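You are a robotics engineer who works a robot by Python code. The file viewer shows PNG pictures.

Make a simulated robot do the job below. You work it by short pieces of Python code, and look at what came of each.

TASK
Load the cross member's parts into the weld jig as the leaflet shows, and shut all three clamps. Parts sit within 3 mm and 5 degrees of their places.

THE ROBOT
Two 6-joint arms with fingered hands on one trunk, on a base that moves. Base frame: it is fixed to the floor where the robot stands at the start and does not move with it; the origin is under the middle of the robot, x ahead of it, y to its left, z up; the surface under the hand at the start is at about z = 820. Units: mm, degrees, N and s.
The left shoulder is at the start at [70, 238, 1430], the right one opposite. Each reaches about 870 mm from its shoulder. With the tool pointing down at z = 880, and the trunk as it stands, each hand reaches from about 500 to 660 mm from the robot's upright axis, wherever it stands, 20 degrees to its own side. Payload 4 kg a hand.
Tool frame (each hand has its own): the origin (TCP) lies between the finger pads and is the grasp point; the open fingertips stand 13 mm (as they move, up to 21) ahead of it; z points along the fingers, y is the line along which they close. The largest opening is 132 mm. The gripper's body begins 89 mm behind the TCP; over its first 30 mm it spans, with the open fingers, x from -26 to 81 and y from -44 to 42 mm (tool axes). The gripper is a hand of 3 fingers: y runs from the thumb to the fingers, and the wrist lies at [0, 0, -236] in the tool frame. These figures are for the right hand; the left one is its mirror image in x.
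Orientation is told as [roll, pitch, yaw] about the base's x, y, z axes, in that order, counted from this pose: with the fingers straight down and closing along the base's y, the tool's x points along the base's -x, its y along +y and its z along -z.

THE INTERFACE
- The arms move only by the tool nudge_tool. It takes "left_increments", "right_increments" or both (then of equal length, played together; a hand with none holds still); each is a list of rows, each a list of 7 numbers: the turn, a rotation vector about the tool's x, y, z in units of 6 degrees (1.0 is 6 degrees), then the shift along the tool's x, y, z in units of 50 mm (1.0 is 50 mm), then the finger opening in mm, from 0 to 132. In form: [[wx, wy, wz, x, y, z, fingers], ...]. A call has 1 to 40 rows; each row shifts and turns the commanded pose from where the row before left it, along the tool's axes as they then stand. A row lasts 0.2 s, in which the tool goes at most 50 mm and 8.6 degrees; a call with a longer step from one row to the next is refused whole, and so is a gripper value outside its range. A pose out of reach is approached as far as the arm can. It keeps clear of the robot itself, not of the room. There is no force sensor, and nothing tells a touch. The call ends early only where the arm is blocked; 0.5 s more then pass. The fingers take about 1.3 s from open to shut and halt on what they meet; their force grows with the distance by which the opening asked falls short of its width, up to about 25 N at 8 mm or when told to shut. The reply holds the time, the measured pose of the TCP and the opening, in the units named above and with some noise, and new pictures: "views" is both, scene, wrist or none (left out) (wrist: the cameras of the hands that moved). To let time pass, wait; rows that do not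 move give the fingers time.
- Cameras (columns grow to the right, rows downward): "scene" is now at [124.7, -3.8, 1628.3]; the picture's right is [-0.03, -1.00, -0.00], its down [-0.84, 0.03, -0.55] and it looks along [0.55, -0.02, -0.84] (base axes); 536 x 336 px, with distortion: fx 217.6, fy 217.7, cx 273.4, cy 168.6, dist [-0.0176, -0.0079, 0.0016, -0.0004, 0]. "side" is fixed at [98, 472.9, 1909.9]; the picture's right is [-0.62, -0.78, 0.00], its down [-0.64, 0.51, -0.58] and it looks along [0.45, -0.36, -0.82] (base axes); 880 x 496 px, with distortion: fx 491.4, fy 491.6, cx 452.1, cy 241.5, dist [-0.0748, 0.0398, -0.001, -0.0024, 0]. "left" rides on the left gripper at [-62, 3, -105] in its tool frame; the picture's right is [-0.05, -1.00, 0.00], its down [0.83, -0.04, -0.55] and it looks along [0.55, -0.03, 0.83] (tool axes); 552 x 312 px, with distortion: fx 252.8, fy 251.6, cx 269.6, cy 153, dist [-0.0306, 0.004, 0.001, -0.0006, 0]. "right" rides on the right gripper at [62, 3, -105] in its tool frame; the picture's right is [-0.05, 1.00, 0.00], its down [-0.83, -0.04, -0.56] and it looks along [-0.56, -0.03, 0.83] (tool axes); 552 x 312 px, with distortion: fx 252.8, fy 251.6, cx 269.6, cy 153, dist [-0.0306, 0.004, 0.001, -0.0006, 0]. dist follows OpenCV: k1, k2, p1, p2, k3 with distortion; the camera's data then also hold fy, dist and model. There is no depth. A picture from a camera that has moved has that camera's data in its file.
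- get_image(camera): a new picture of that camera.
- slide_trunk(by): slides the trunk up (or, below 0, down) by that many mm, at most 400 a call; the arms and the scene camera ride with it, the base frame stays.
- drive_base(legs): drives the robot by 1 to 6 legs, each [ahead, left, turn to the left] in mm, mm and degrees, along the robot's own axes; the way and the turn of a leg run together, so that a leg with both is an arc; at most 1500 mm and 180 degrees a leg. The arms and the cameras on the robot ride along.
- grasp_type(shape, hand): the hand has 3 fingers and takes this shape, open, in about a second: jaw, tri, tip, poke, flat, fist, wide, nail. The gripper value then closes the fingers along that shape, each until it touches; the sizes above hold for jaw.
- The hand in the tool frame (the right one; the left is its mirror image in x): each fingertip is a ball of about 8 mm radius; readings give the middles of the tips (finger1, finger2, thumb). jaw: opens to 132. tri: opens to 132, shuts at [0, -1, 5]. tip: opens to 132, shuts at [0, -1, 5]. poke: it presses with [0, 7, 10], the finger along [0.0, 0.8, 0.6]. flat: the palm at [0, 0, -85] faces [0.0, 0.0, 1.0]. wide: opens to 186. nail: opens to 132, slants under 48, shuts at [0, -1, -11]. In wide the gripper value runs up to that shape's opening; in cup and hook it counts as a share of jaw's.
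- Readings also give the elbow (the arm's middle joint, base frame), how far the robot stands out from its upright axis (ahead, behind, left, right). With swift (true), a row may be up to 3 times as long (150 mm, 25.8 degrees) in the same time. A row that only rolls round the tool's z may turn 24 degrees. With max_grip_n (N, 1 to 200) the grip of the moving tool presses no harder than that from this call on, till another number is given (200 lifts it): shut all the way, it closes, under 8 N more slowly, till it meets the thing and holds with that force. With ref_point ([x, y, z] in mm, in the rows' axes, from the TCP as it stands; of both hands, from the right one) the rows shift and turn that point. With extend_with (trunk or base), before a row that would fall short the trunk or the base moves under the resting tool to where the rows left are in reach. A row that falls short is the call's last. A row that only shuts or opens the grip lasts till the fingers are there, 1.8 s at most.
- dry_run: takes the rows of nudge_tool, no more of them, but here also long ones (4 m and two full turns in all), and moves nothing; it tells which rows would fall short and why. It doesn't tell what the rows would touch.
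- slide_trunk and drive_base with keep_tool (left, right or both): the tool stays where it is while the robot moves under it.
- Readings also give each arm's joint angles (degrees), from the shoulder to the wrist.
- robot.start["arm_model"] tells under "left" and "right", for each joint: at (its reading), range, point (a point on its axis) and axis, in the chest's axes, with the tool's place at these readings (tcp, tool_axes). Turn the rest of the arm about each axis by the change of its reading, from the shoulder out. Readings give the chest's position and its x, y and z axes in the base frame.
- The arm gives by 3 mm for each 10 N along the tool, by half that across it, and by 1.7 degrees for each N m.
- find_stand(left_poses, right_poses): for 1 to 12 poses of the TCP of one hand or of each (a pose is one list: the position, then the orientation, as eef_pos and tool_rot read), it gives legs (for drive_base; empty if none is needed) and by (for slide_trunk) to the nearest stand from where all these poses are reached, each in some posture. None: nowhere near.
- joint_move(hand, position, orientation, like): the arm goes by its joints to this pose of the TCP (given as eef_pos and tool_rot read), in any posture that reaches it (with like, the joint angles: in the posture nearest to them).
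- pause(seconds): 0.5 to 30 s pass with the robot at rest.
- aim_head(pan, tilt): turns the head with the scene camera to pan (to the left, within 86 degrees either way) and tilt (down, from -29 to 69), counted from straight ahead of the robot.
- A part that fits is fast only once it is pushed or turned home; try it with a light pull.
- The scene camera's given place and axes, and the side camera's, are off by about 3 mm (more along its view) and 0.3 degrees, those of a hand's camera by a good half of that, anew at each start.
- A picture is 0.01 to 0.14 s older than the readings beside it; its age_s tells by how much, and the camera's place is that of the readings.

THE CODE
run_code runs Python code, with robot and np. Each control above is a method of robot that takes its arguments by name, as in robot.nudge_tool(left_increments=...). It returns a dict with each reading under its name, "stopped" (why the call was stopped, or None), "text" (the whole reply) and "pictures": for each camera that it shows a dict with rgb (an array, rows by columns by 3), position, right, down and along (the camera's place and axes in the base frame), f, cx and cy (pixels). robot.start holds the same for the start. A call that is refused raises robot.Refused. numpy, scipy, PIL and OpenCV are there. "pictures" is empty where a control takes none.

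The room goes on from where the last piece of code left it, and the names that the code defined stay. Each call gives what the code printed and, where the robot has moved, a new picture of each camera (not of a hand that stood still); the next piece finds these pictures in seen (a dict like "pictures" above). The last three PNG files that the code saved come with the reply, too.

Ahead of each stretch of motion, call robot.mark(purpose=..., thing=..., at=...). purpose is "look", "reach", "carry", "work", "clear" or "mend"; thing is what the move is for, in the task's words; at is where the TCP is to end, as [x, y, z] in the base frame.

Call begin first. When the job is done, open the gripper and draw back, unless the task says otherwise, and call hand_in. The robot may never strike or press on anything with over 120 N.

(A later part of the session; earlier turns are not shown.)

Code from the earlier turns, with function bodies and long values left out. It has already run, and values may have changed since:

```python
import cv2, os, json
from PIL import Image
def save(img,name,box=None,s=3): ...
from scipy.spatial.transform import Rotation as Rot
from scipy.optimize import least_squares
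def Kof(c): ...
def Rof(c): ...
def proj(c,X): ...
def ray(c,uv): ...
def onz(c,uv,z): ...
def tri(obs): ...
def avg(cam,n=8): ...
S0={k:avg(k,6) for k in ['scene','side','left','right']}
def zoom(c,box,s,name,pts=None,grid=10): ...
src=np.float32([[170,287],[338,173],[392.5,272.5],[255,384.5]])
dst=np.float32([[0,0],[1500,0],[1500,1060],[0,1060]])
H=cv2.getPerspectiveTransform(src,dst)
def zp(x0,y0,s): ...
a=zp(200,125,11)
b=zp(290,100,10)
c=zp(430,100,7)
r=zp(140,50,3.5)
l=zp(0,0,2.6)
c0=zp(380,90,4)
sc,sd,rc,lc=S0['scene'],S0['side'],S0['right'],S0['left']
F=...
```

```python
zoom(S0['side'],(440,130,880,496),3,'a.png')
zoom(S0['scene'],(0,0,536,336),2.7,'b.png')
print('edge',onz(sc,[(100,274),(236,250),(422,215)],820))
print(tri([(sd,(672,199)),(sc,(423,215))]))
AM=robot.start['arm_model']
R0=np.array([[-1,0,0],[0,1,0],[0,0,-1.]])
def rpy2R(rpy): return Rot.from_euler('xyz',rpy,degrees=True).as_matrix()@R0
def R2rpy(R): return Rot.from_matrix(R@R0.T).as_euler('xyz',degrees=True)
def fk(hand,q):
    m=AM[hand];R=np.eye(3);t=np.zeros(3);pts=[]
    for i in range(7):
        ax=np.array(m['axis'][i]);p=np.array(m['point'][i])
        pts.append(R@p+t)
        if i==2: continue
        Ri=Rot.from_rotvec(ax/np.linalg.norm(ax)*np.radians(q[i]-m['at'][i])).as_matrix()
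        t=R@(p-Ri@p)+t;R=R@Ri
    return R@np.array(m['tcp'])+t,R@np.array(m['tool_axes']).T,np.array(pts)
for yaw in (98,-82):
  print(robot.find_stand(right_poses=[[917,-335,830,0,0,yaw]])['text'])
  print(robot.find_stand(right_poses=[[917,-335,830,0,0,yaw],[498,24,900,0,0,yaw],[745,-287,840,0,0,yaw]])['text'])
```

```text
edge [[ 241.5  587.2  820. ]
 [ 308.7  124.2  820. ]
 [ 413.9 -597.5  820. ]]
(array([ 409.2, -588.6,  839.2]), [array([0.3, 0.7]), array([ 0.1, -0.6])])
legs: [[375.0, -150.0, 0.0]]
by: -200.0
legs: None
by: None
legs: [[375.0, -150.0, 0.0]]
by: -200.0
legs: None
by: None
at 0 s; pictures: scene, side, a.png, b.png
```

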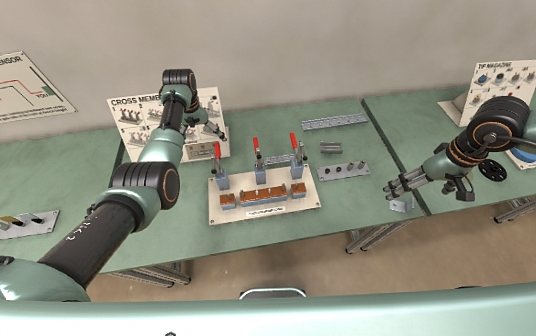

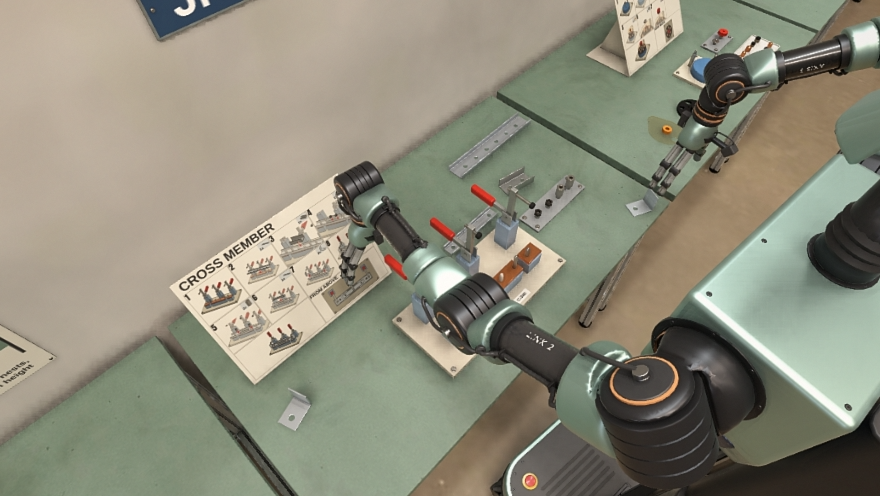

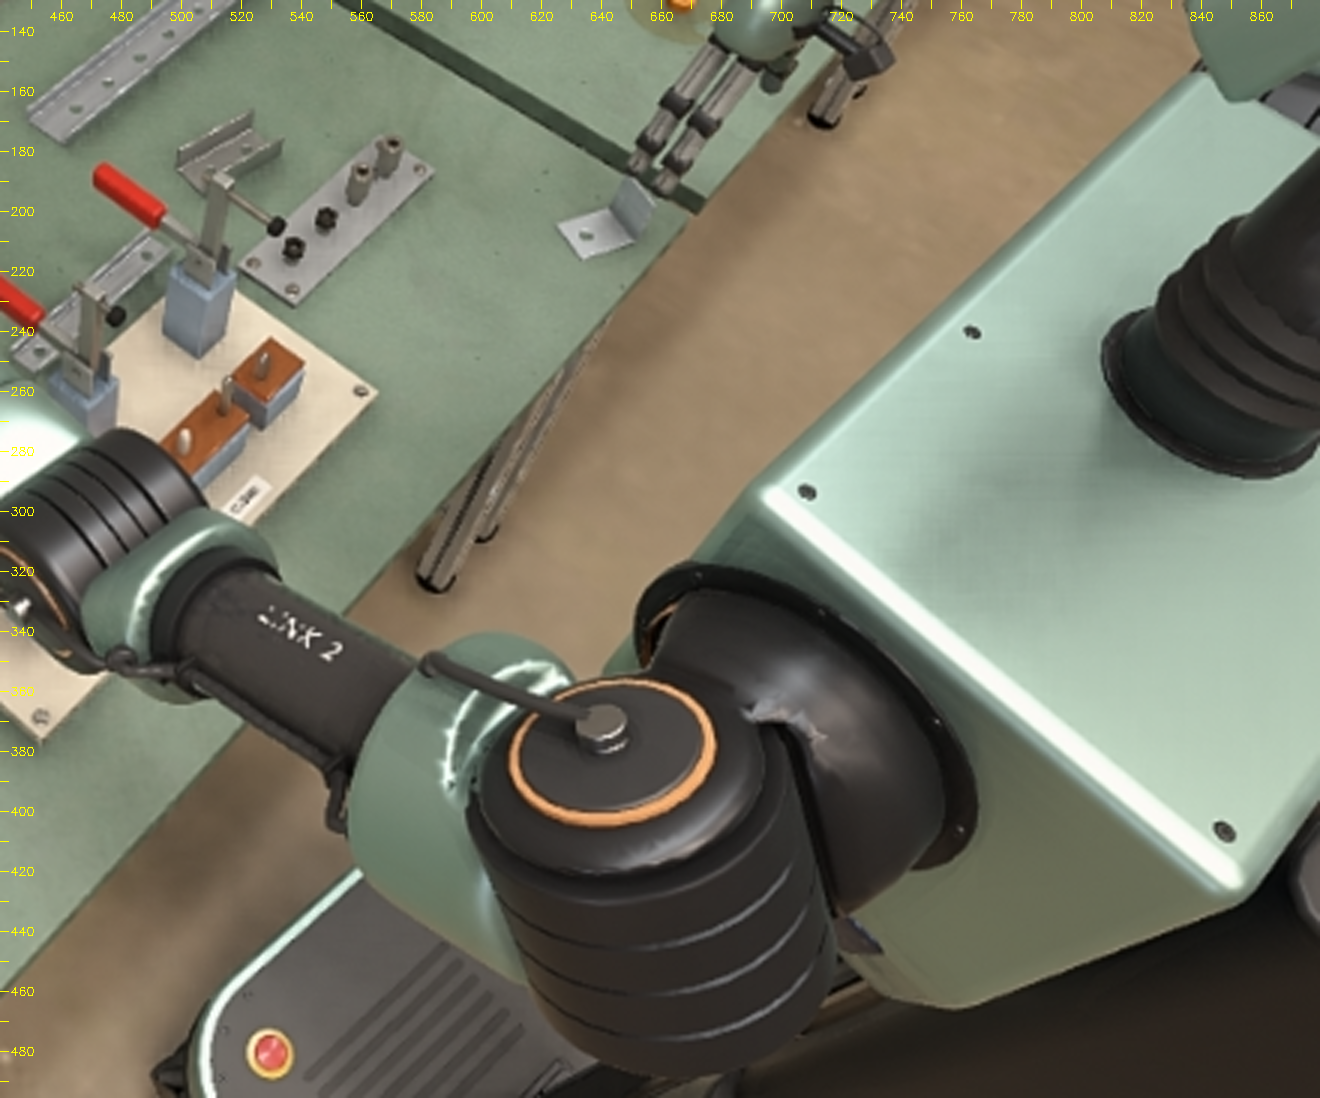

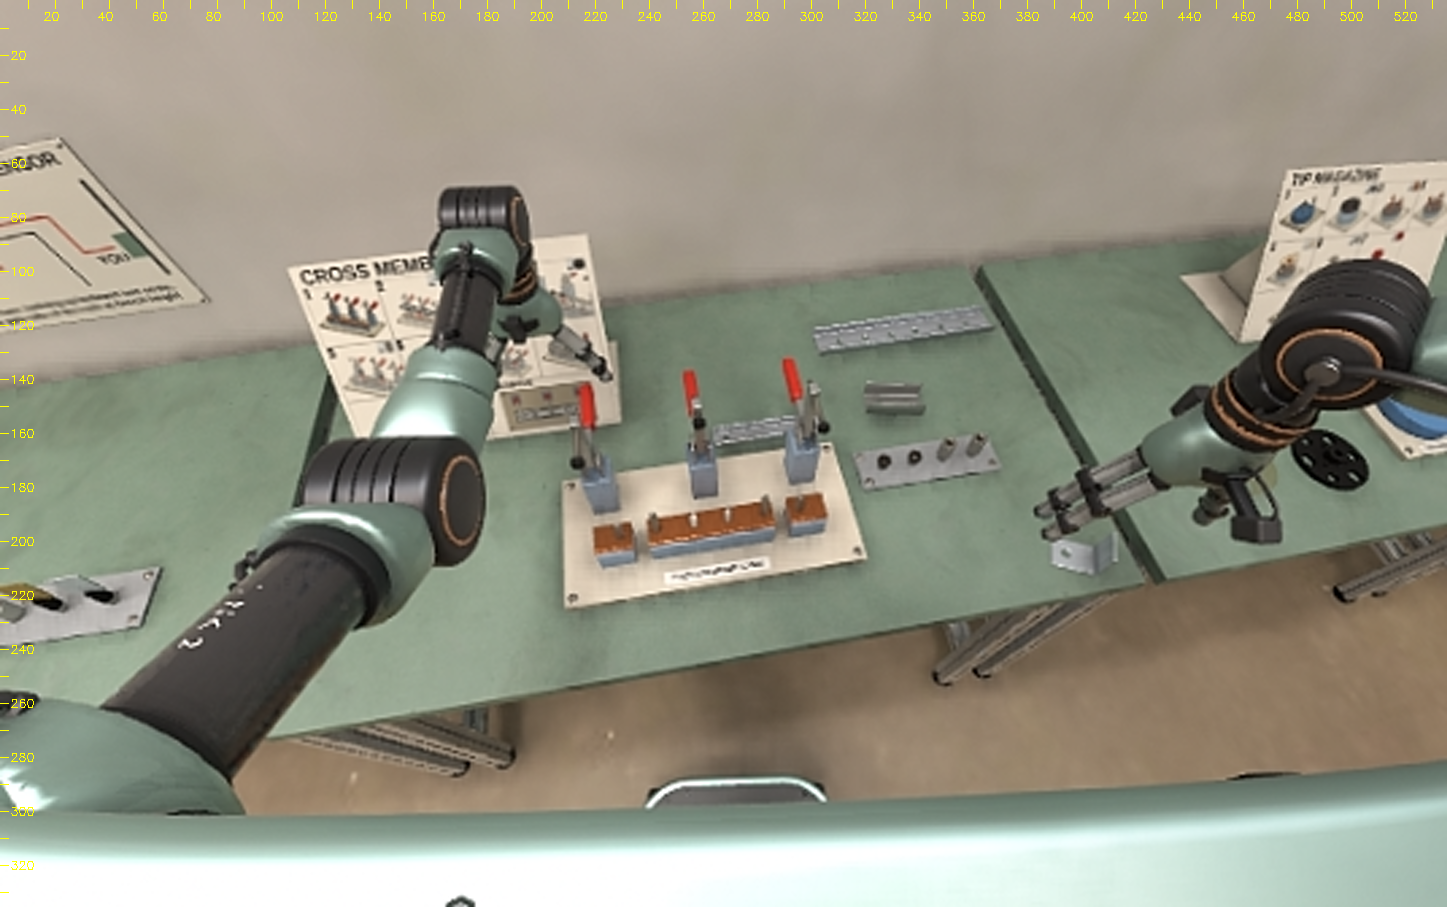

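```python
def ony(c,uv,y):
    d=ray(c,uv); t=(y-c['position'][1])/d[:,1]
    return c['position']+d*t[:,None]
for y in (140,150,160): print(y,ony(sd,[(694,294),(853,424),(757,466),(722,440)],y))
print(tri([(sd,(709,294)),(sc,(170,334))]))
print('base',onz(sc,[(240,298),(272,288),(305,295)],250),onz(sd,[(505,480),(520,452),(558,421)],250))
print('legs',onz(sc,[(348,251),(362,249),(168,285),(186,281)],0),onz(sd,[(584,324),(601,308)],0))
IDX=[0,1,3,4,5,6]
def ik(hand,p,R,chest,q0,hd=0):
    Rz=Rot.from_euler('z',hd,degrees=True).as_matrix()
    pc=Rz.T@(np.array(p,float)-chest);Rc=Rz.T@R
    rg=np.array(AM[hand]['range'])[IDX]
    def f(x):
        q=np.zeros(7);q[IDX]=x;P,Q,_=fk(hand,q)
        return np.r_[P-pc,200*Rot.from_matrix(Q@Rc.T).as_rotvec()]
    s=least_squares(f,np.clip(np.array(q0,float)[IDX],rg[:,0]+.01,rg[:,1]-.01),bounds=(rg[:,0],rg[:,1]),max_nfev=60)
    q=np.zeros(7);q[IDX]=s.x
    return q,np.linalg.norm(s.fun),fk(hand,q)[2]@Rz.T+chest
def ikall(hand,p,R,chest,hd=0,n=14):
    rng=np.random.default_rng(0);rg=np.array(AM[hand]['range']);out=[]
    for i in range(n):
        q,e,pts=ik(hand,p,R,chest,rg[:,0]+rng.random(7)*(rg[:,1]-rg[:,0]),hd)
        if e<1 and not any(np.abs(q-o[0]).max()<2 for o in out): out.append((q,pts[3]))
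    return out
T={'chan':(917,-335,830),'U':(745,-287,840),'jig':(498,24,900),'strap':(695,-50,830),'nut':(620,-249,835),'sl':(641,-399,850),'br':(465,-530,850)}
for chest in ([0,0,1430],[150,0,1250],[290,0,1250]):
  print('chest',chest)
  for k,p in T.items():
    print(k,[(o[0],o[1]) for o in ikall('right',p,rpy2R([0,0,98 if k in('chan','U','jig','strap') else 8]),np.array(chest,float),n=8)])
```

```text
140 [[ 130.9  140.  1490.1]
 [ -33.   140.  1492.2]
 [ -37.   140.  1327.4]
 [   3.3  140.  1315.2]]
150 [[ 129.9  150.  1502.7]
 [ -29.1  150.  1504.8]
 [ -33.   150.  1344.9]
 [   6.1  150.  1333.1]]
160 [[ 129.   160.  1515.3]
 [ -25.1  160.  1517.3]
 [ -28.9  160.  1362.4]
 [   9.   160.  1350.9]]
(array([ 117.9,   75. , 1426.5]), [array([5.4, 3.7]), array([  1. , -10.9])])
base [[ 183.9  178.1  250. ]
 [ 226.8    1.5  250. ]
 [ 186.1 -179.1  250. ]] [[199.4 180.  250. ]
 [231.9  86.6 250. ]
 [224.6 -78.8 250. ]]
legs [[ 460.2 -550.5    0. ]
 [ 470.  -655.1    0. ]
 [ 283.1  695.8    0. ]
 [ 304.3  579.1    0. ]] [[ 463.1 -541.2    0. ]
 [ 468.7 -656.8   -0. ]]
chest [0, 0, 1430]
chan []
U []
jig []
strap []
nut []
sl []
br [(array([  20.8,   32.3,    0. ,   49.1, -149. ,   75.8,   60.9]), array([ 191.1, -407.8, 1188.6])), (array([  20.8,   32.2,    0. ,   49.2,   31. ,  -75.8, -119.1]), array([ 191.1, -407.7, 1188.6]))]
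chest [150, 0, 1250]
chan []
U [(array([  37.4,    6.2,    0. ,   68.6,    5.2, -106.3,  169.6]), array([ 434.2, -271.5, 1016.6]))]
jig []
strap []
nut []
sl [(array([  19.2,   28.7,    0. ,   92.3, -150.8,  111.4,   83.2]), array([ 337.5, -390.9,  995.8])), (array([  19.2,   28.7,    0. ,   92.3,   29.2, -111.4,  -96.8]), array([ 337.5, -390.8,  995.7]))]
br []
chest [290, 0, 1250]
chan [(array([ 45.6,  10.5,   0. ,  51.7,   7.4, -97.9, 165.5]), array([ 602.9, -295.1, 1052.6]))]
U []
jig []
strap []
nut []
sl [(array([ -14.3,   61.1,    0. ,  120.6, -121.9,   91.6,  108.5]), array([ 347.1, -517.2, 1093.6])), (array([-14.4,  61.1,   0. , 120.6,  58.1, -91.6, -71.5]), array([ 347.1, -517.2, 1093.6])), (array([-46. , 118.9,   0. , 120.6, -97. ,  37.9, 128.5]), array([ 488.1, -516.9, 1337.6]))]
br []
at 0 s; pictures: none, as the robot has not moved
```

```python
def rotm(ax,a):
    x,y,z=ax;K=np.array([[0,-z,y],[z,0,-x],[-y,x,0]]);return np.eye(3)+np.sin(a)*K+(1-np.cos(a))*K@K
def sp1(w,u,v):
    u=u-w*(w@u);v=v-w*(w@v);return np.arctan2(w@np.cross(u,v),u@v)
def sp2(w1,w2,u,v):
    d=w1@w2;al=(d*(w2@u)-w1@v)/(d*d-1);be=(d*(w1@v)-w2@u)/(d*d-1);cr=np.cross(w1,w2)
    g2=(u@u-al*al-be*be-2*al*be*d)/(cr@cr)
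    if g2<0: return []
    return [(sp1(w1,z,v),sp1(w2,u,z)) for z in (al*w1+be*w2+s*np.sqrt(g2)*cr for s in(1,-1))]
def wrap(a): return (a+180)%360-180
KM={}
for h in('left','right'):
    m=AM[h];ax=[np.array(a)/(np.linalg.norm(a) or 1) for a in m['axis']];pt=np.array(m['point'])
    Rt=np.array(m['tool_axes']).T;W=pt[5]
    KM[h]=dict(ax=ax,S=pt[1],E=pt[3],W=W,Rt=Rt,wt=Rt.T@(W-np.array(m['tcp'])),at=np.array(m['at']),rg=np.array(m['range']))
def aik(h,p,R,st):
    k=KM[h];ax=k['ax'];ch=np.array([st[0],st[1],st[3]]);Rz=rotm((0,0,1),np.radians(st[2]))
    Rc=Rz.T@R;W=Rz.T@(np.array(p,float)-ch)+Rc@k['wt'];v=W-k['S'];w=ax[3]
    u=k['W']-k['E'];s=k['S']-k['E'];up=u-w*(w@u);sp=s-w*(w@s);d2=v@v-(w@(u-s))**2
    cs=(up@up+sp@sp-d2)/(2*np.linalg.norm(up)*np.linalg.norm(sp));out=[]
    if abs(cs)>1: return out
    t0=sp1(w,u,s)
    for t4 in(t0+np.arccos(cs),t0-np.arccos(cs)):
        q4=wrap(np.degrees(t4)+k['at'][3])
        if not 2<q4<144: continue
        R4=rotm(w,t4);uu=R4@u+k['E']-k['S']
        for t1,t2 in sp2(ax[0],ax[1],uu,v):
            R12=rotm(ax[0],t1)@rotm(ax[1],t2);Rw=(R12@R4).T@Rc@k['Rt'].T
            for t5,t6 in sp2(ax[4],ax[5],ax[6],Rw@ax[6]):
                R7=(rotm(ax[4],t5)@rotm(ax[5],t6)).T@Rw
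                t7=sp1(ax[6],ax[5],R7@ax[5])
                q=wrap(np.degrees([t1,t2,0,t4,t5,t6,t7])+k['at'])
                mg=np.minimum(q-k['rg'][:,0],k['rg'][:,1]-q)[IDX].min()
                if mg>0: out.append((q,mg,Rz@(R12@(k['E']-k['S'])+k['S'])+ch,Rz@W+ch))
    return out
print(aik('left',robot.start['left_eef_pos'],rpy2R(robot.start['left_tool_rot']),(4,-1,0,1429)))
print(aik('right',robot.start['right_eef_pos'],rpy2R(robot.start['right_tool_rot']),(4,-1,0,1429)))
zoom(sd,(265,375,325,440),14,'a.png',grid=5)
zoom(rc,(155,70,225,125),14,'b.png',grid=5)
zoom(lc,(0,85,80,160),12,'c.png',grid=5)
```

```text
[(array([ 51.7,  -0. ,   0. ,  43.7,  -0.2, -95.6,  90.1]), np.float64(19.355371738949557), array([ 340.7,  237.6, 1255.2]), array([ 657.7,  237.5, 1255.8]))]
[(array([   0.1,   68.5,    0. ,  129.3,   73.4, -103.6,  -52.6]), np.float64(11.390940113234521), array([ 100.5, -535.8, 1312.8]), array([ 363.3, -371.3, 1378.5])), (array([   0.1,   68.5,    0. ,  129.3, -106.6,  103.6,  127.4]), np.float64(11.38081946404293), array([ 100.5, -535.8, 1312.8]), array([ 363.3, -371.3, 1378.5])), (array([-20.3, 111.5,   0. , 129.3,  93.3, -61. , -47.8]), np.float64(14.69726335055583), array([ 138.6, -535.6, 1530. ]), array([ 363.3, -371.3, 1378.5])), (array([-20.3, 111.5,   0. , 129.3, -86.7,  61. , 132.3]), np.float64(14.69726335055583), array([ 138.6, -535.6, 1530. ]), array([ 363.3, -371.3, 1378.5]))]
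at 0 s; pictures: a.png, b.png, c.png
```

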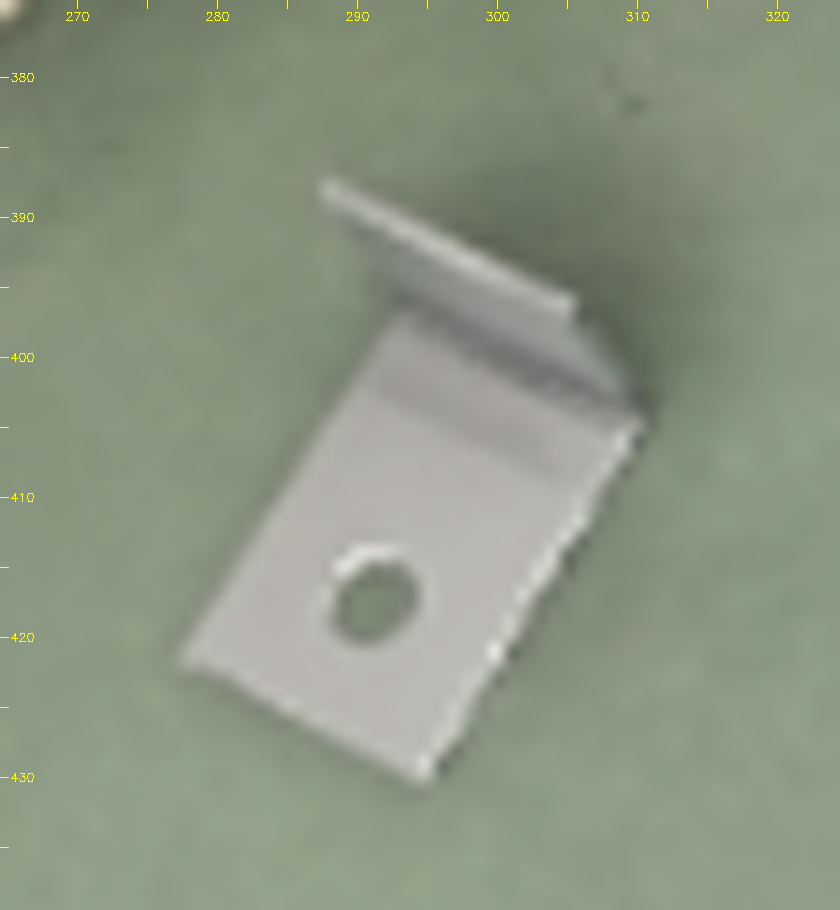

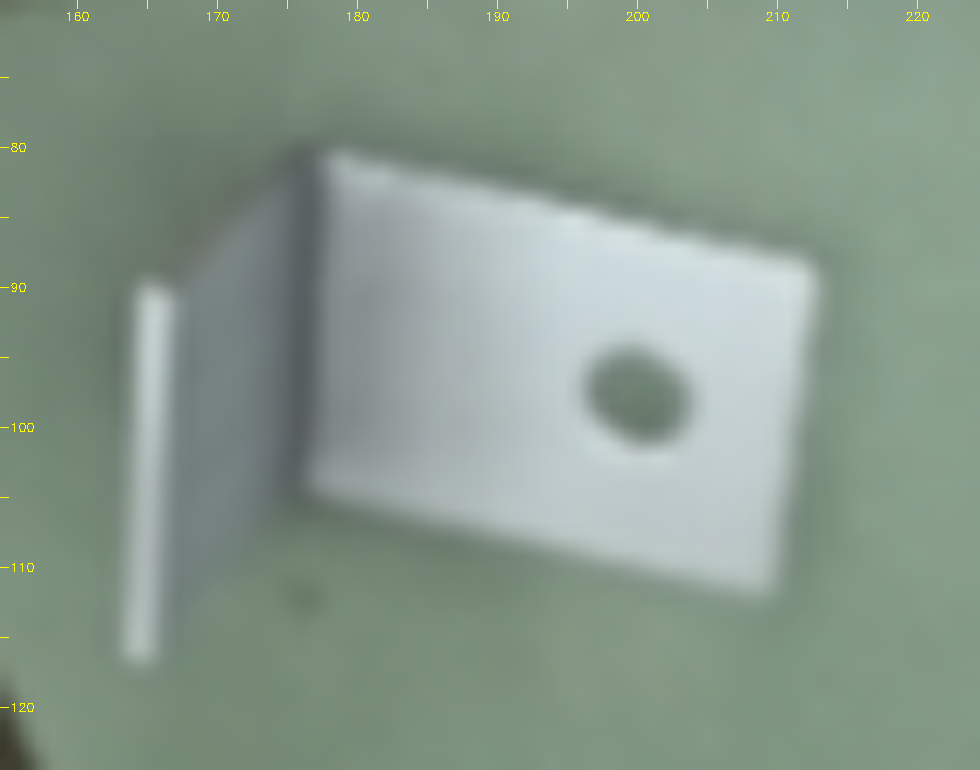

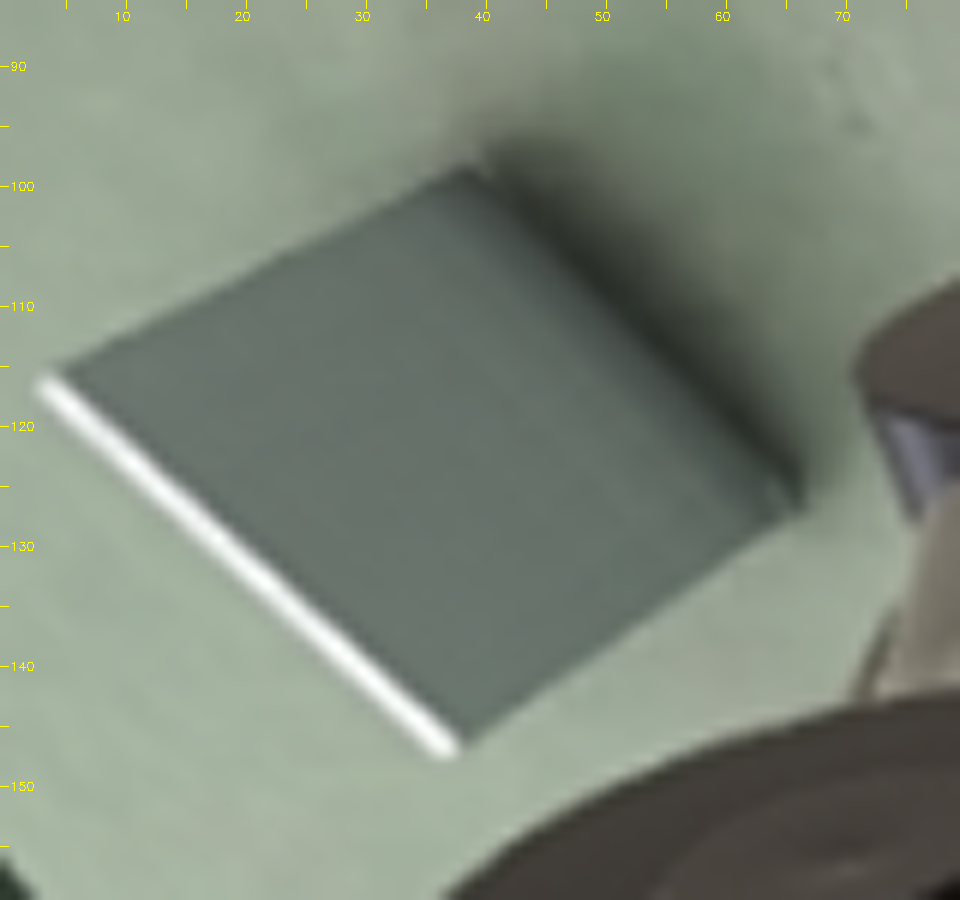

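```python
a=zp(265,375,14);b=zp(155,70,14);l=zp(0,85,12)
print('L foot',onz(sd,[a(182,660),a(425,783),a(645,425),a(405,305),a(375,600)],823))
print('L top',tri([(sd,a(325,186)),(lc,l(42,380))]),tri([(sd,a(572,305)),(lc,l(450,752))]))
print('R foot',onz(rc,[b(818,268),b(775,597),b(305,488),b(325,152),b(638,397)],822))
print('U',onz(sd,[c(484,605),c(655,510),c(722,572),c(644,556)],822), onz(sd,[c(486,562),c(661,468),c(731,535)],848))
print('chan',onz(sd,[c(137,465),c(615,92),c(706,138),c(220,540)],832))
print('strap',onz(sd,[c(97,1025),c(420,745),c(470,792),c(152,1072)],828))
O=np.array([498,24,0.]);th=8.4
nv=np.array([np.cos(np.radians(th)),np.sin(np.radians(th)),0]);lv=np.array([-nv[1],nv[0],0])
def J(n,l,z): return O+n*nv+l*lv+np.array([0,0,z])
def best(h,p,rpy,st):
    s=aik(h,p,rpy2R(rpy),st)
    return max([o[1] for o in s],default=-1)
need=[('U',(745,-287,840),[0,0,-92]),('chP',J(0,0,900),[0,0,-81.6]),('chPup',J(0,0,980),[0,0,-81.6]),
('strap',(695,-50,830),[0,0,-81.6]),('strapUp',(695,-50,1000),[0,0,-81.6]),('nut',(620,-249,835),[0,0,8]),('sl',(641,-399,850),[0,0,8]),
('slP',J(0,75,925),[0,0,8]),('slPup',J(0,75,975),[0,0,8]),('br',(455,-535,850),[0,0,-14]),('brP',J(0,-165,925),[0,-15,8])]
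res=[]
for x in range(60,330,40):
  for y in range(-160,161,40):
    for hd in (0,10,20,30,40):
      for z in (1340,1400,1460):
        st=(x,y,hd,z);m=[]
        for k,p,rp in need:
            m.append(best('right',p,rp,st))
            if m[-1]<0:break
        if min(m)>0: res.append((min(m),st,need[int(np.argmin(m))][0],[zz for zz in(1200,1250,1300,1350) if best('right',(917,-335,830),[0,0,-81.6],(x,y,hd,zz))>5]))
res.sort(key=lambda r:-r[0])
for r_ in res[:30]: print(r_)
print([r_ for r_ in res if r_[3]])
```

```text
L foot [[559.6 591.  823. ]
 [519.6 570.  823. ]
 [547.4 515.4 823. ]
 [588.1 536.3 823. ]
 [549.3 562.6 823. ]]
L top (array([586.6, 532.7, 875.7]), [array([0.9, 0.3]), array([-2.4, -0.9])]) (array([546.7, 511.6, 876.5]), [array([0.9, 0.2]), array([-2. , -0.7])])
R foot [[ 444.6 -471.8  822. ]
 [ 488.5 -485.1  822. ]
 [ 469.9 -542.8  822. ]
 [ 426.7 -529.4  822. ]
 [ 460.1 -497.5  822. ]]
U [[ 771.6 -238.8  822. ]
 [ 766.5 -333.3  822. ]
 [ 722.5 -331.   822. ]
 [ 749.9 -311.1  822. ]] [[ 772.8 -238.3  848. ]
 [ 766.7 -332.9  848. ]
 [ 720.3 -329.3  848. ]]
chan [[ 918.6 -168.5  832. ]
 [ 969.3 -498.   832. ]
 [ 919.  -509.4  832. ]
 [ 862.4 -168.9  832. ]]
strap [[ 699.9   23.9  828. ]
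 [ 727.3 -163.9  828. ]
 [ 696.4 -163.6  828. ]
 [ 669.8   20.9  828. ]]
(np.float64(5.712205213149616), (100, 80, 30, 1460), 'slPup', [])
(np.float64(3.05160666328203), (140, 120, 30, 1460), 'brP', [])
(np.float64(1.7400769146392179), (100, 40, 40, 1460), 'br', [])
(np.float64(1.4753611048664084), (60, 0, 40, 1460), 'br', [])
[]
at 0 s; pictures: none, as the robot has not moved
```

```python
import matplotlib; matplotlib.use('Agg')
import matplotlib.pyplot as plt
fig,axs=plt.subplots(2,4,figsize=(18,10))
xs=np.arange(100,720,25);ys=np.arange(-800,50,25)
for ax_,dz in zip(axs.flat,(350,400,450,480,510,540,580,640)):
    M=np.zeros((len(xs),len(ys)))
    for i,x in enumerate(xs):
        for j,y in enumerate(ys):
            s=[o for o in aik('right',(x,y,1400-dz),rpy2R([0,0,-30]),(0,0,0,1400))]
            M[i,j]=max([min(115-abs(o[0][5]),o[0][1]+23,147-o[0][1],o[0][0]+66,144-o[0][3],o[0][3]-10) for o in s],default=-10)
    im=ax_.imshow(M,extent=(ys[0]-12,ys[-1]+12,xs[0]-12,xs[-1]+12),origin='lower',vmin=-10,vmax=30);ax_.invert_xaxis();ax_.set_title('chest-TCP %d'%dz);ax_.grid()
plt.colorbar(im);plt.tight_layout();plt.savefig('a.png',dpi=80)
```

```text
Traceback (most recent call last):
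  File "code9", line 2, in <module>
    import matplotlib; matplotlib.use('Agg')
    ^^^^^^^^^^^^^^^^^
ModuleNotFoundError: No module named 'matplotlib'
at 0 s; pictures: none, as the robot has not moved
```

```python
def mg6(q): return min(115-abs(q[5]),q[1]+23,147-q[1],q[0]+66,144-q[3],q[3]-10)
xs=np.arange(700,120,-30);ys=np.arange(40,-800,-40)
for dz in (400,450,500,540,580,640):
    print('dz',dz,'\n    '+''.join('%5d'%y for y in ys))
    for x in xs:
        row=''
        for y in ys:
            s=aik('right',(x,y,1400-dz),rpy2R([0,0,-30]),(0,0,0,1400))
            if s:
                o=max(s,key=lambda o:mg6(o[0]));row+='%4d%s'%(mg6(o[0]),'^' if o[0][1]>90 else ' ')
            else: row+='    .'
        if row.replace('.','').strip(): print('%4d'%x+row)
```

```text
.    .    .    .    .    .    .    .    .  36 
 220    .    .    .    .    .    .    .   2    2    4     .    .    .    .    .    .    .    .    .    .    .
 190    .    .    .    .    .    .    .    .    .   1     .    .    .    .    .    .    .    .    .    .    .
dz 500 
       40    0  -40  -80 -120 -160 -200 -240 -280 -320 -360 -400 -440 -480 -520 -560 -600 -640 -680 -720 -760
 640    .    .    .    .    .  10   16   17   15    8     .    .    .    .    .    .    .    .    .    .    .
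 610    .    .   4    7   11   15   19   23   27   28   30   23    5     .    .    .    .    .    .    .    .
 580    .    .   2    6   10   14   18   21   21   22   24   26   29   22     .    .    .    .    .    .    .
 550    .    .   0    4    8   13   17   17   18   18   20   22   24   28   28     .    .    .    .    .    .
 520    .    .    .   2    7   12   15   14   15   16   17   19   22   24   28   30     .    .    .    .    .
 490    .    .    .   0    5   11   12   12   13   14   16   18   20   23   26   29   30     .    .    .    .
 460    .    .    .    .   3    9   11   11   11   13   15   17   20   23   26   28   31   26     .    .    .
 430    .    .    .    .   0    8   10    9   10   12   15   18   21   24   27   29   31   34   17     .    .
 400    .    .    .    .    .   6    9    9   10   12   15   19   23   27   30   32   34   35   32     .    .
 370    .    .    .    .    .   4    9    9   10   13   17   22   27   31   35   37   38   38   38   20     .
 340    .    .    .    .    .   1   10    9   11   14   20   26   32   38   42   44   44   43   41   31     .
 310    .    .    .    .    .    .  11   10   12   17   23   29   33   36   34   34   37   43   47   39   12 
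 280    .    .    .    .    .    .   9   12   14   19   22   25   28   21     .    .    .  25   38   45   25 
 250    .    .    .    .    .    .   8   13   14   16   18   22     .    .    .    .    .    .  14   37   32 
 220    .    .    .    .    .    .   6   10   11   12   15    9     .    .    .    .    .    .    .  18   37 
 190    .    .    .    .    .    .   4    7    8   10   11     .    .    .    .    .    .    .    .    .  29 
 160    .    .    .    .    .    .   2    5    6    7    0     .    .    .    .    .    .    .    .    .  13 
 130    .    .    .    .    .    .   1    3    4    3     .    .    .    .    .    .    .    .    .    .    .
dz 540 
       40    0  -40  -80 -120 -160 -200 -240 -280 -320 -360 -400 -440 -480 -520 -560 -600 -640 -680 -720 -760
 610    .    .    .    .  12   15   19   23   24   20   12     .    .    .    .    .    .    .    .    .    .
 580    .    .   4    7   10   14   19   23   27   30   32   29   18     .    .    .    .    .    .    .    .
 550    .    .   2    5    9   14   18   23   25   26   27   29   32   27    5     .    .    .    .    .    .
 520    .    .   0    3    8   13   18   21   22   23   24   26   29   32   31   12     .    .    .    .    .
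 490    .    .    .   2    6   12   17   19   20   21   22   24   27   29   32   32   11     .    .    .    .
 460    .    .    .    .   5   10   17   18   18   19   21   23   26   28   31   34   31     .    .    .    .
 430    .    .    .    .   3    9   16   17   17   19   21   23   26   29   31   34   36   26     .    .    .
 400    .    .    .    .   1    8   15   16   17   18   21   24   27   31   33   35   37   37   15     .    .
 370    .    .    .    .    .   6   15   16   17   19   22   26   30   33   36   38   40   41   30     .    .
 340    .    .    .    .    .   4   14   16   17   20   24   29   33   37   41   43   44   44   38   15     .
 310    .    .    .    .    .   2   13   17   19   22   27   32   38   41   41   43   46   49   45   27     .
 280    .    .    .    .    .   0   12   19   21   25   28   32   35   33   32   32   35   41   49   35     .
 250    .    .    .    .    .    .  10   20   21   23   25   28   26   23   20   20   23   29   38   40   16 
 220    .    .    .    .    .    .   9   17   18   19   22   21   17   10     .    .    .  14   26   40   24 
 190    .    .    .    .    .    .   8   15   15   17   18   13    5     .    .    .    .    .  12   28   29 
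 160    .    .    .    .    .    .   7   13   13   15   11    4     .    .    .    .    .    .    .  17   33 
 130    .    .    .    .    .    .   6   11   11    8    4     .    .    .    .    .    .    .    .   6   28 
dz 580 
       40    0  -40  -80 -120 -160 -200 -240 -280 -320 -360 -400 -440 -480 -520 -560 -600 -640 -680 -720 -760
 580    .    .    .   5   11   15   19   23   27   25   18     .    .    .    .    .    .    .    .    .    .
 550    .    .   3    7   10   14   19   23   27   31   35   31   21     .    .    .    .    .    .    .    .
 520    .    .   1    5    9   14   18   23   28   30   32   34   37   28   10     .    .    .    .    .    .
 490    .    .   0    3    8   13   18   23   27   28   29   31   34   36   31   13     .    .    .    .    .
 460    .    .    .   2    6   12   17   23   25   26   28   30   32   35   38   31    8     .    .    .    .
 430    .    .    .   0    5   11   17   23   24   25   27   29   32   34   37   40   29     .    .    .    .
 400    .    .    .    .   3    9   16   23   24   25   27   30   32   35   38   40   39   22     .    .    .
 370    .    .    .    .   1    8   16   23   24   25   28   31   34   37   39   42   43   34    3     .    .
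 340    .    .    .    .    .   7   15   23   24   26   29   33   36   40   42   44   46   42   24     .    .
 310    .    .    .    .    .   5   14   23   26   28   31   35   40   43   46   48   49   48   33     .    .
 280    .    .    .    .    .   4   13   23   27   30   34   39   39   38   39   41   44   50   40   18     .
 250    .    .    .    .    .   2   13   23   29   30   32   33   32   31   31   32   35   41   45   27     .
 220    .    .    .    .    .   1   12   23   26   27   28   27   25   23   23   24   26   32   40   33     .
 190    .    .    .    .    .    .  11   23   23   24   22   20   18   15   14   14   17   23   31   37     .
 160    .    .    .    .    .    .  11   20   19   18   16   14   11    7    5    5    8   14   23   35   15 
 130    .    .    .    .    .    .  10   14   14   13   10    7    4    0     .    .    .   5   15   28   19 
dz 640 
       40    0  -40  -80 -120 -160 -200 -240 -280 -320 -360 -400 -440 -480 -520 -560 -600 -640 -680 -720 -760
 550    .    .    .    .    .  12   17   19   17   11     .    .    .    .    .    .    .    .    .    .    .
 520    .    .    .   7   11   15   19   23   27   31   28   20     .    .    .    .    .    .    .    .    .
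 490    .   0    3    6   10   14   18   23   27   32   36   36   28   13     .    .    .    .    .    .    .
 460    .    .   1    5    9   13   18   23   28   32   37   41   40   32   17     .    .    .    .    .    .
 430    .    .    .   3    8   13   18   23   28   33   38   40   42   42   33   16     .    .    .    .    .
 400    .    .    .   2    7   12   17   23   29   34   37   39   42   44   42   31    5     .    .    .    .
 370    .    .    .   0    5   11   17   23   29   35   37   40   42   44   47   40   26     .    .    .    .
 340    .    .    .    .   4   10   16   23   30   36   38   41   43   46   48   47   35   15     .    .    .
 310    .    .    .    .   3    9   16   23   30   37   39   42   45   48   50   52   42   27     .    .    .
 280    .    .    .    .   1    8   15   23   31   38   41   44   45   46   47   50   48   35    8     .    .
 250    .    .    .    .   0    7   15   23   31   39   39   39   39   39   41   44   48   40   21     .    .
 220    .    .    .    .    .   6   15   23   32   34   33   33   33   33   35   37   41   45   28     .    .
 190    .    .    .    .    .   5   14   23   29   29   28   28   27   28   29   31   35   41   33     .    .
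 160    .    .    .    .    .   5   14   23   24   24   23   22   22   22   23   25   28   34   36    8     .
 130    .    .    .    .    .   4   14   19   19   19   18   17   17   17   17   19   22   28   37   15     .
at 0 s; pictures: none, as the robot has not moved
```

```python
from scipy.spatial.transform import Slerp
last=dict(robot.start)
def upd(r):
    for k,v in r.items():
        if k not in('pictures',): last[k]=v
    if r.get('stopped'): print('STOPPED',r['stopped'])
    return r
def pose(h): return np.array(last[h+'_eef_pos'],float),rpy2R(last[h+'_tool_rot'])
def stand(): 
    x,y,hd=last['robot x, y, heading'];c_=last['chest position'];return (c_[0],c_[1],hd,c_[2])
def toR(r): return np.array(r,float) if np.ndim(r)==2 else rpy2R(r)
def Ry(yaw,pitch=0,roll=0):
    # hand down with this yaw, then leaned about its own y (pitch) and x (roll)
    return rpy2R([0,0,yaw])@rotm((0,1,0),np.radians(pitch))@rotm((1,0,0),np.radians(roll))
def plan(p0,Ra,g0,wps,v=42,w=8,acc=14,blend=40):
    # wps: (pos,rot,grip[,speed]) ; corners are rounded; returns poses, one for each row
    Ps=[np.array(p0,float)];Rs=[Ra];Gs=[g0];Vs=[]
    for wp in wps:
        Ps.append(np.array(wp[0],float));Rs.append(Rs[-1] if wp[1] is None else toR(wp[1]));Gs.append(Gs[-1] if wp[2] is None else wp[2]);Vs.append(wp[3] if len(wp)>3 else v)
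    Ps=np.array(Ps);n=len(wps);sl=Slerp(np.arange(n+1),Rot.from_matrix(np.array(Rs)))
    s=np.linspace(0,n,200*n+1);lin=lambda t:np.array([np.interp(t,np.arange(n+1),Ps[:,k]) for k in range(3)]).T
    X=lin(s);L=np.linalg.norm(np.diff(Ps,axis=0),axis=1)+1e-6
    for i in range(1,n):
        b=min(blend,.45*L[i-1],.45*L[i]);a0=i-b/L[i-1];a1=i+b/L[i];m=(s>a0)&(s<a1)
        t=np.where(s[m]<i,.5*(s[m]-a0)/(i-a0),.5+.5*(s[m]-i)/(a1-i))[:,None]
        X[m]=(1-t)**2*lin(a0)+2*t*(1-t)*Ps[i]+t*t*lin(a1)
    RR=sl(s);dl=np.linalg.norm(np.diff(X,axis=0),axis=1);da=np.degrees((RR[1:]*RR[:-1].inv()).magnitude())
    d=np.maximum(np.maximum(dl,da*v/w),1e-4);vm=np.repeat(Vs,200)*d/np.maximum(dl,1e-9);vm=np.minimum(vm,v)
    vv=np.r_[min(4,vm[0]),vm];vv[-1]=min(3,vv[-1])
    for i in range(1,len(vv)): vv[i]=min(vv[i],np.sqrt(vv[i-1]**2+2*acc*d[i-1]))
    for i in range(len(vv)-2,-1,-1): vv[i]=min(vv[i],np.sqrt(vv[i+1]**2+2*acc*d[i]))
    t=np.r_[0,np.cumsum(d/(.5*(vv[1:]+vv[:-1])))];N=int(np.ceil(t[-1]))
    si=np.interp(np.linspace(0,t[-1],N+1)[1:],t,s)
    return [(np.array([np.interp(u,s,X[:,k]) for k in range(3)]),sl(min(u,n)).as_matrix(),float(np.interp(u,np.arange(n+1),Gs))) for u in si]
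def torows(p,R,ps):
    rows=[]
    for p1,R1,g in ps:
        rows.append([*(np.degrees(Rot.from_matrix(R.T@R1).as_rotvec())/6),*(R.T@(p1-p)/50),g]);p,R=p1,R1
    return [[float(x) for x in r_] for r_ in rows]
grip={'left':132,'right':132}
def mk(h,wps,**k):
    p,R=pose(h);return torows(p,R,plan(p,R,grip[h],wps,**k))
def show(h): print(h,np.array(last[h+'_eef_pos']),np.array(last[h+'_tool_rot']),'w',last[h+'_width'],'q',np.array(last[h+'_joint angles']),'chest',np.array(last['chest position']),'t',last['clock'])
def dry(h,wps,**k):
    rows=mk(h,wps,**k);print(len(rows),'rows');print(robot.dry_run(**{h+'_increments':rows[:40]})['text'])
def go(h,wps,kw={},**k):
    rows=mk(h,wps,**k)
    for i in range(0,len(rows),40):
        r=upd(robot.nudge_tool(**{h+'_increments':rows[i:i+40]},**kw))
        if r.get('stopped'): break
    grip[h]=rows[-1][6];show(h);print('  rows',len(rows),'err',pose(h)[0]-np.array(wps[-1][0]));return r
Rlook=Ry(188.4,20);print(Rlook[:,2])
wl=[((650,300,1030),Ry(94),None),((675,345,1010),Rlook,None)]
dry('left',wl)
print(aik('left',wl[-1][0],Rlook,stand()))
```

```text
[ 0.3  0.  -0.9]
27 rows
left hand would fall short: row 13, 14, 15, 16, 17, 18, 19, 20, 21, 22, 23, 24, 25, 26 (row 13: joint 6 at its end (1 is at the shoulder); short by 1.0 mm and 5.0 degrees; another posture of the arm reaches the last pose; with extend_with the robot looks for a place from which the rows are in reach)
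left fingertips at the last pose, as now bent (base frame): [[674.0, 270.0, 1002.0], [696.0, 273.0, 1011.0], [663.0, 419.0, 1007.0]]
[(array([ 36.6,  11.4,   0. ,  64.9,   8.1, -82. , -86.6]), np.float64(32.98386982507945), array([ 281.8,  301.3, 1195.5]), array([ 595. ,  333.2, 1232. ]))]
at 0 s; pictures: scene, side
```

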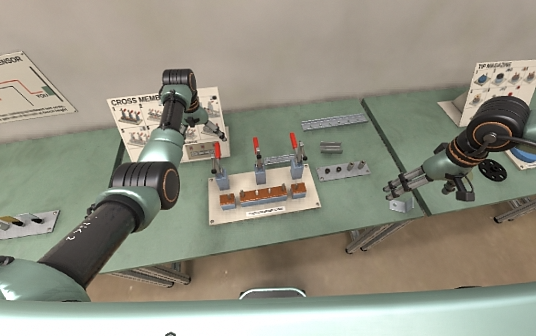

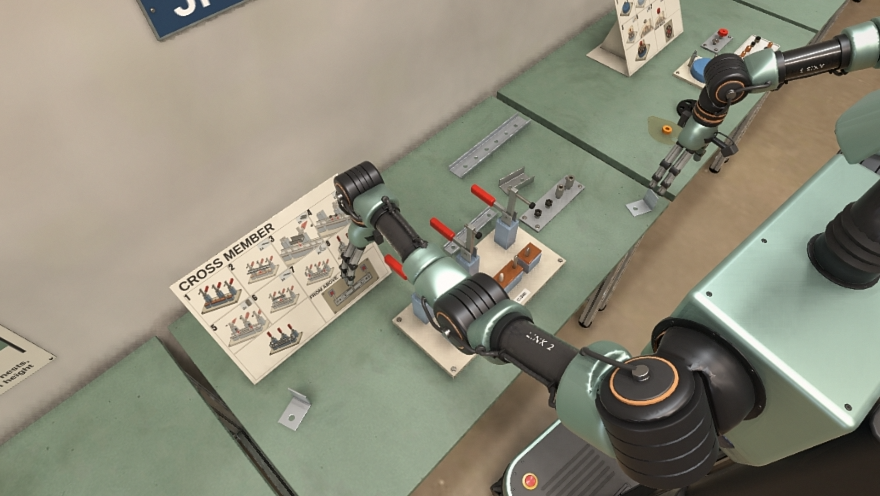

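```python
wl=[((666,300,1025),Ry(-86,0),None),((675,350,1010),Rlook,None)]
rows=mk('left',wl);t=robot.dry_run(left_increments=rows)['text'];print(t)
if 'short' not in t.split('\n')[0] or 'no row' in t.lower():
    robot.mark(purpose='look',thing='leaflet',at=[675,350,1010])
    go('left',wl)
    S1={k:avg(k,5) for k in ['left','side','scene']}
    Image.fromarray(cv2.resize(S1['left']['rgb'][::-1,::-1],None,fx=3,fy=3,interpolation=cv2.INTER_LANCZOS4)).save('a.png')
    Image.fromarray(cv2.warpPerspective(S1['side']['rgb'],H,(1500,1060),flags=cv2.INTER_LANCZOS4)).save('b.png')
```

```text
every row is in reach
left fingertips at the last pose, as now bent (base frame): [[674.0, 275.0, 1002.0], [697.0, 278.0, 1010.0], [664.0, 424.0, 1007.0]]
left [ 672.6  349.1 1010.6] [   0.1   19.9 -171.5] w 131.8 q [ 35.8  12.3   0.   66.7   9.2 -82.9 -86.5] chest [   3.5   -0.4 1429. ] t 6.2
  rows 25 err [-2.4 -0.9  0.6]
at 6 s; pictures: scene, left, side, a.png, b.png
```

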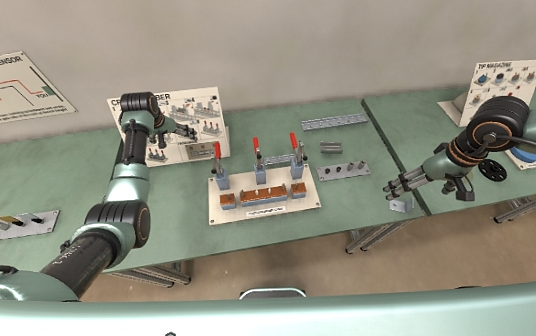

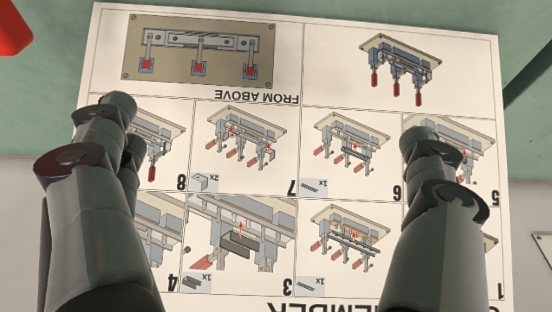

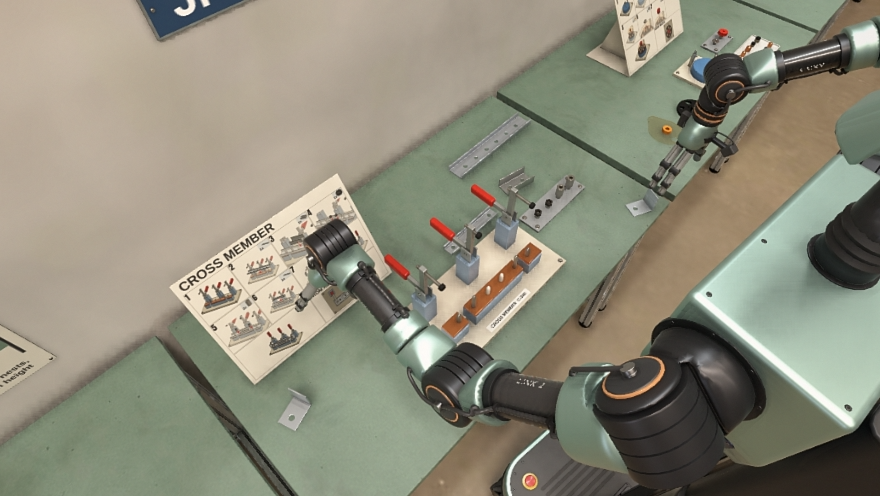

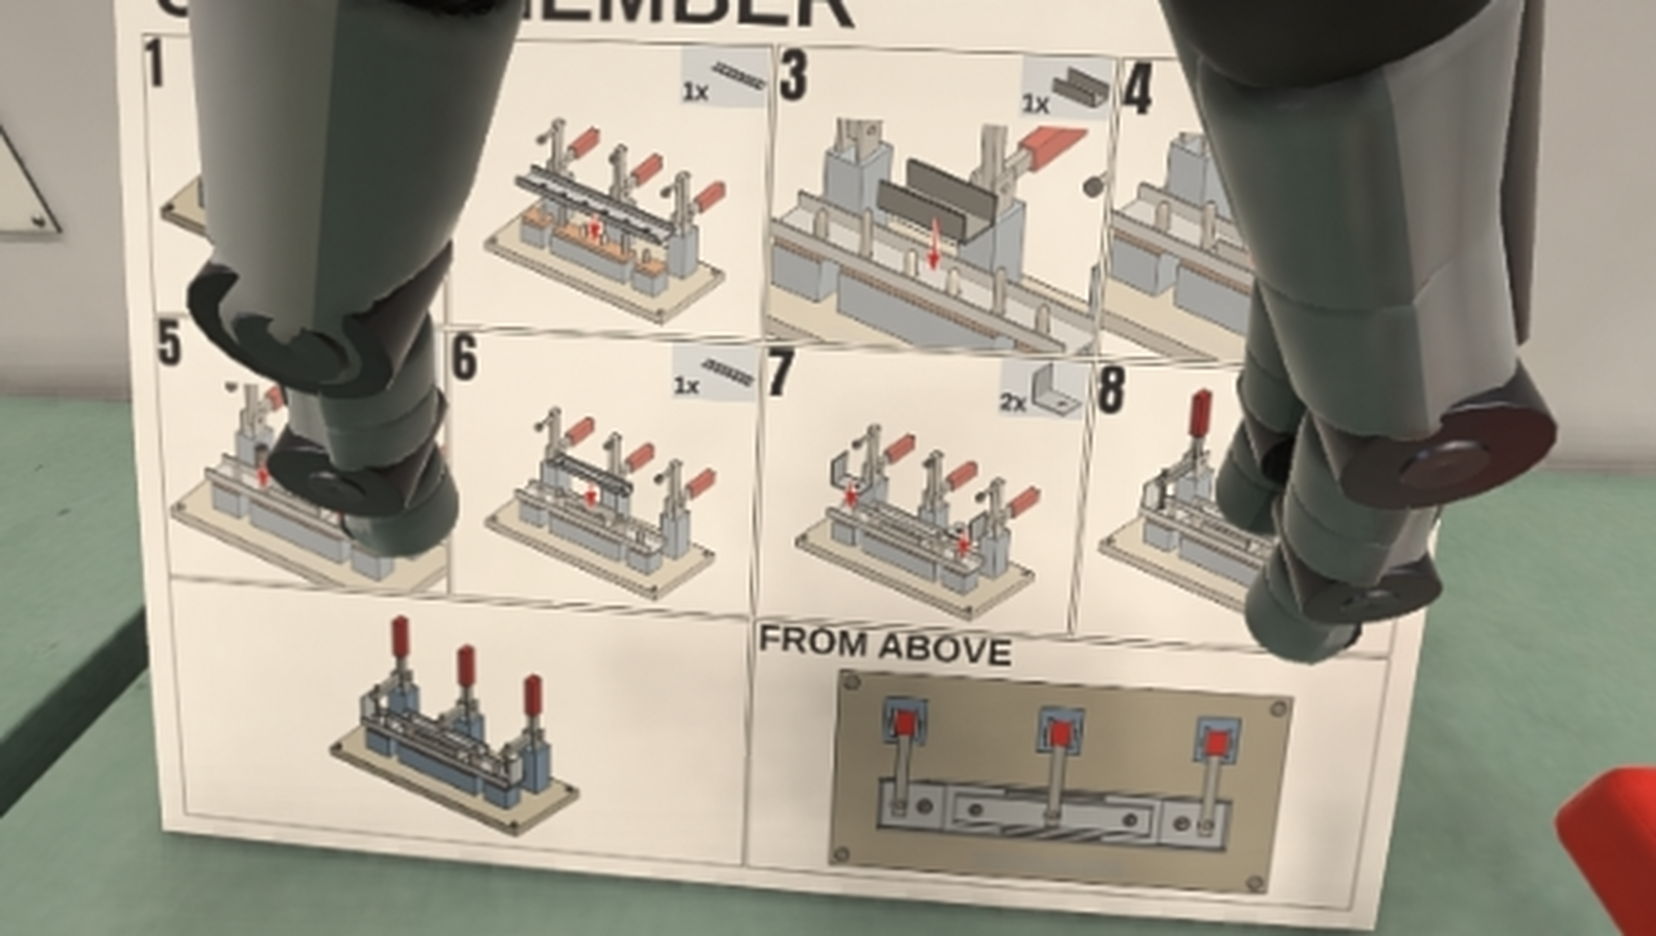

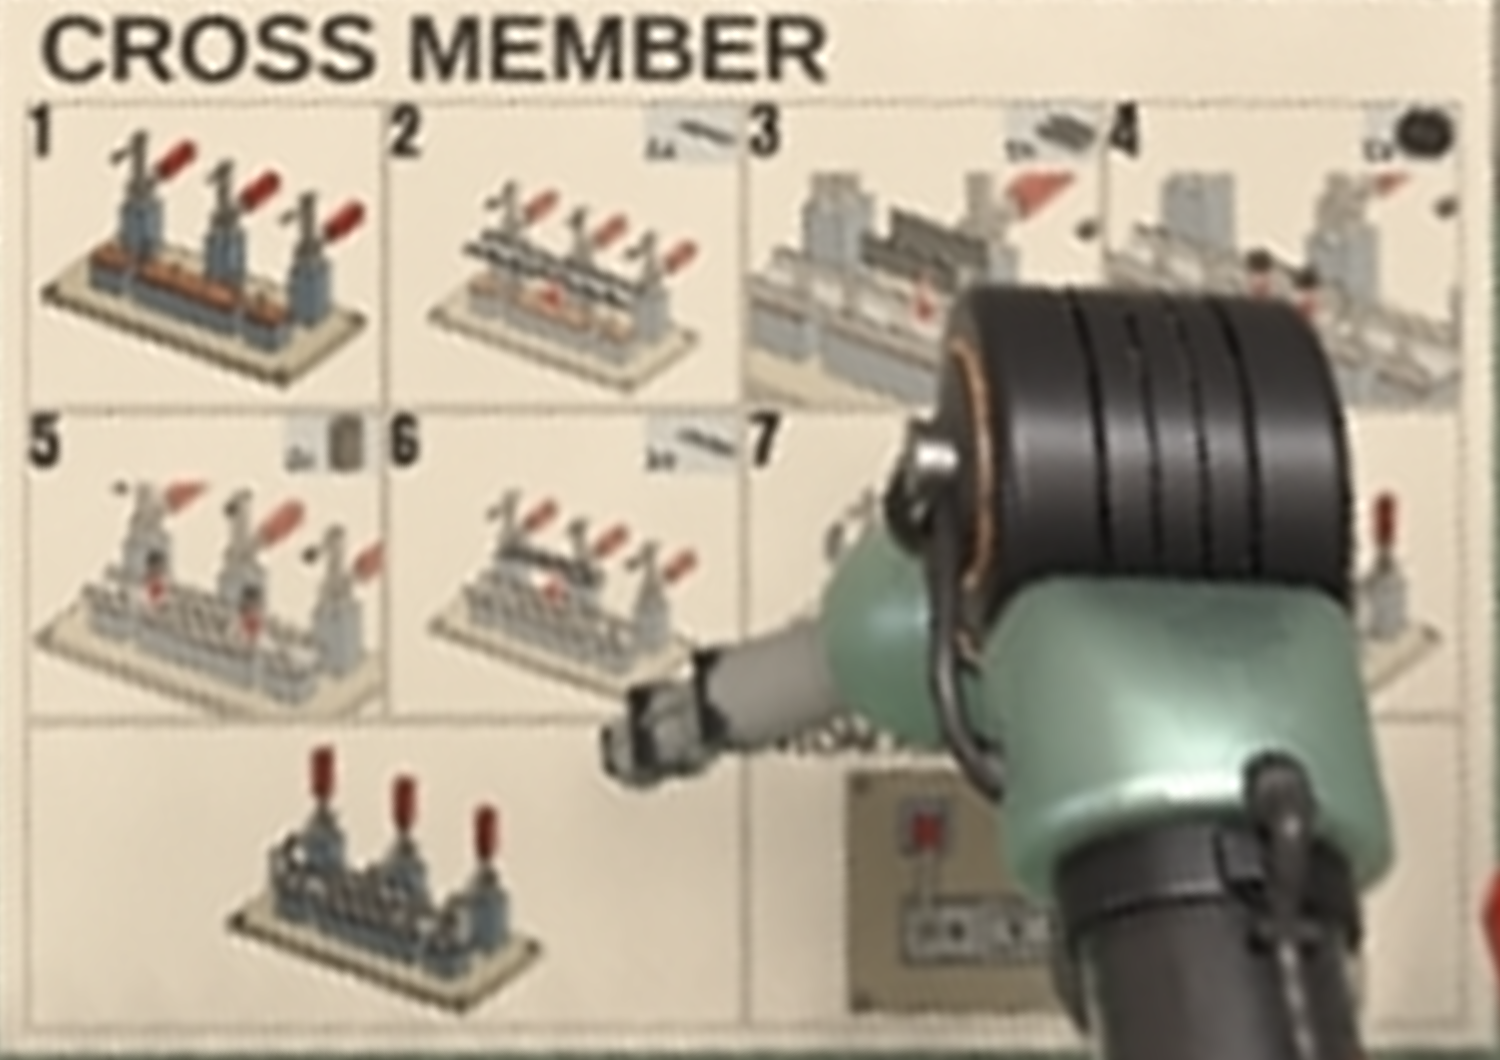

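```python
L=S1['left']['rgb'][::-1,::-1]
def big(im,b,s): return cv2.resize(np.ascontiguousarray(im[b[1]:b[3],b[0]:b[2]]),None,fx=s,fy=s,interpolation=cv2.INTER_LANCZOS4)
Image.fromarray(np.vstack([big(L,(150,110,370,210),7),big(L,(150,12,370,112),7)])).save('a.png')
Image.fromarray(np.hstack([big(L,(100,200,200,300),6),big(L,(270,200,440,300),6)])).save('b.png')
zoom(S1['side'],(375,175,575,365),7,'c.png',grid=5)
```

```text
at 6 s; pictures: a.png, b.png, c.png
```

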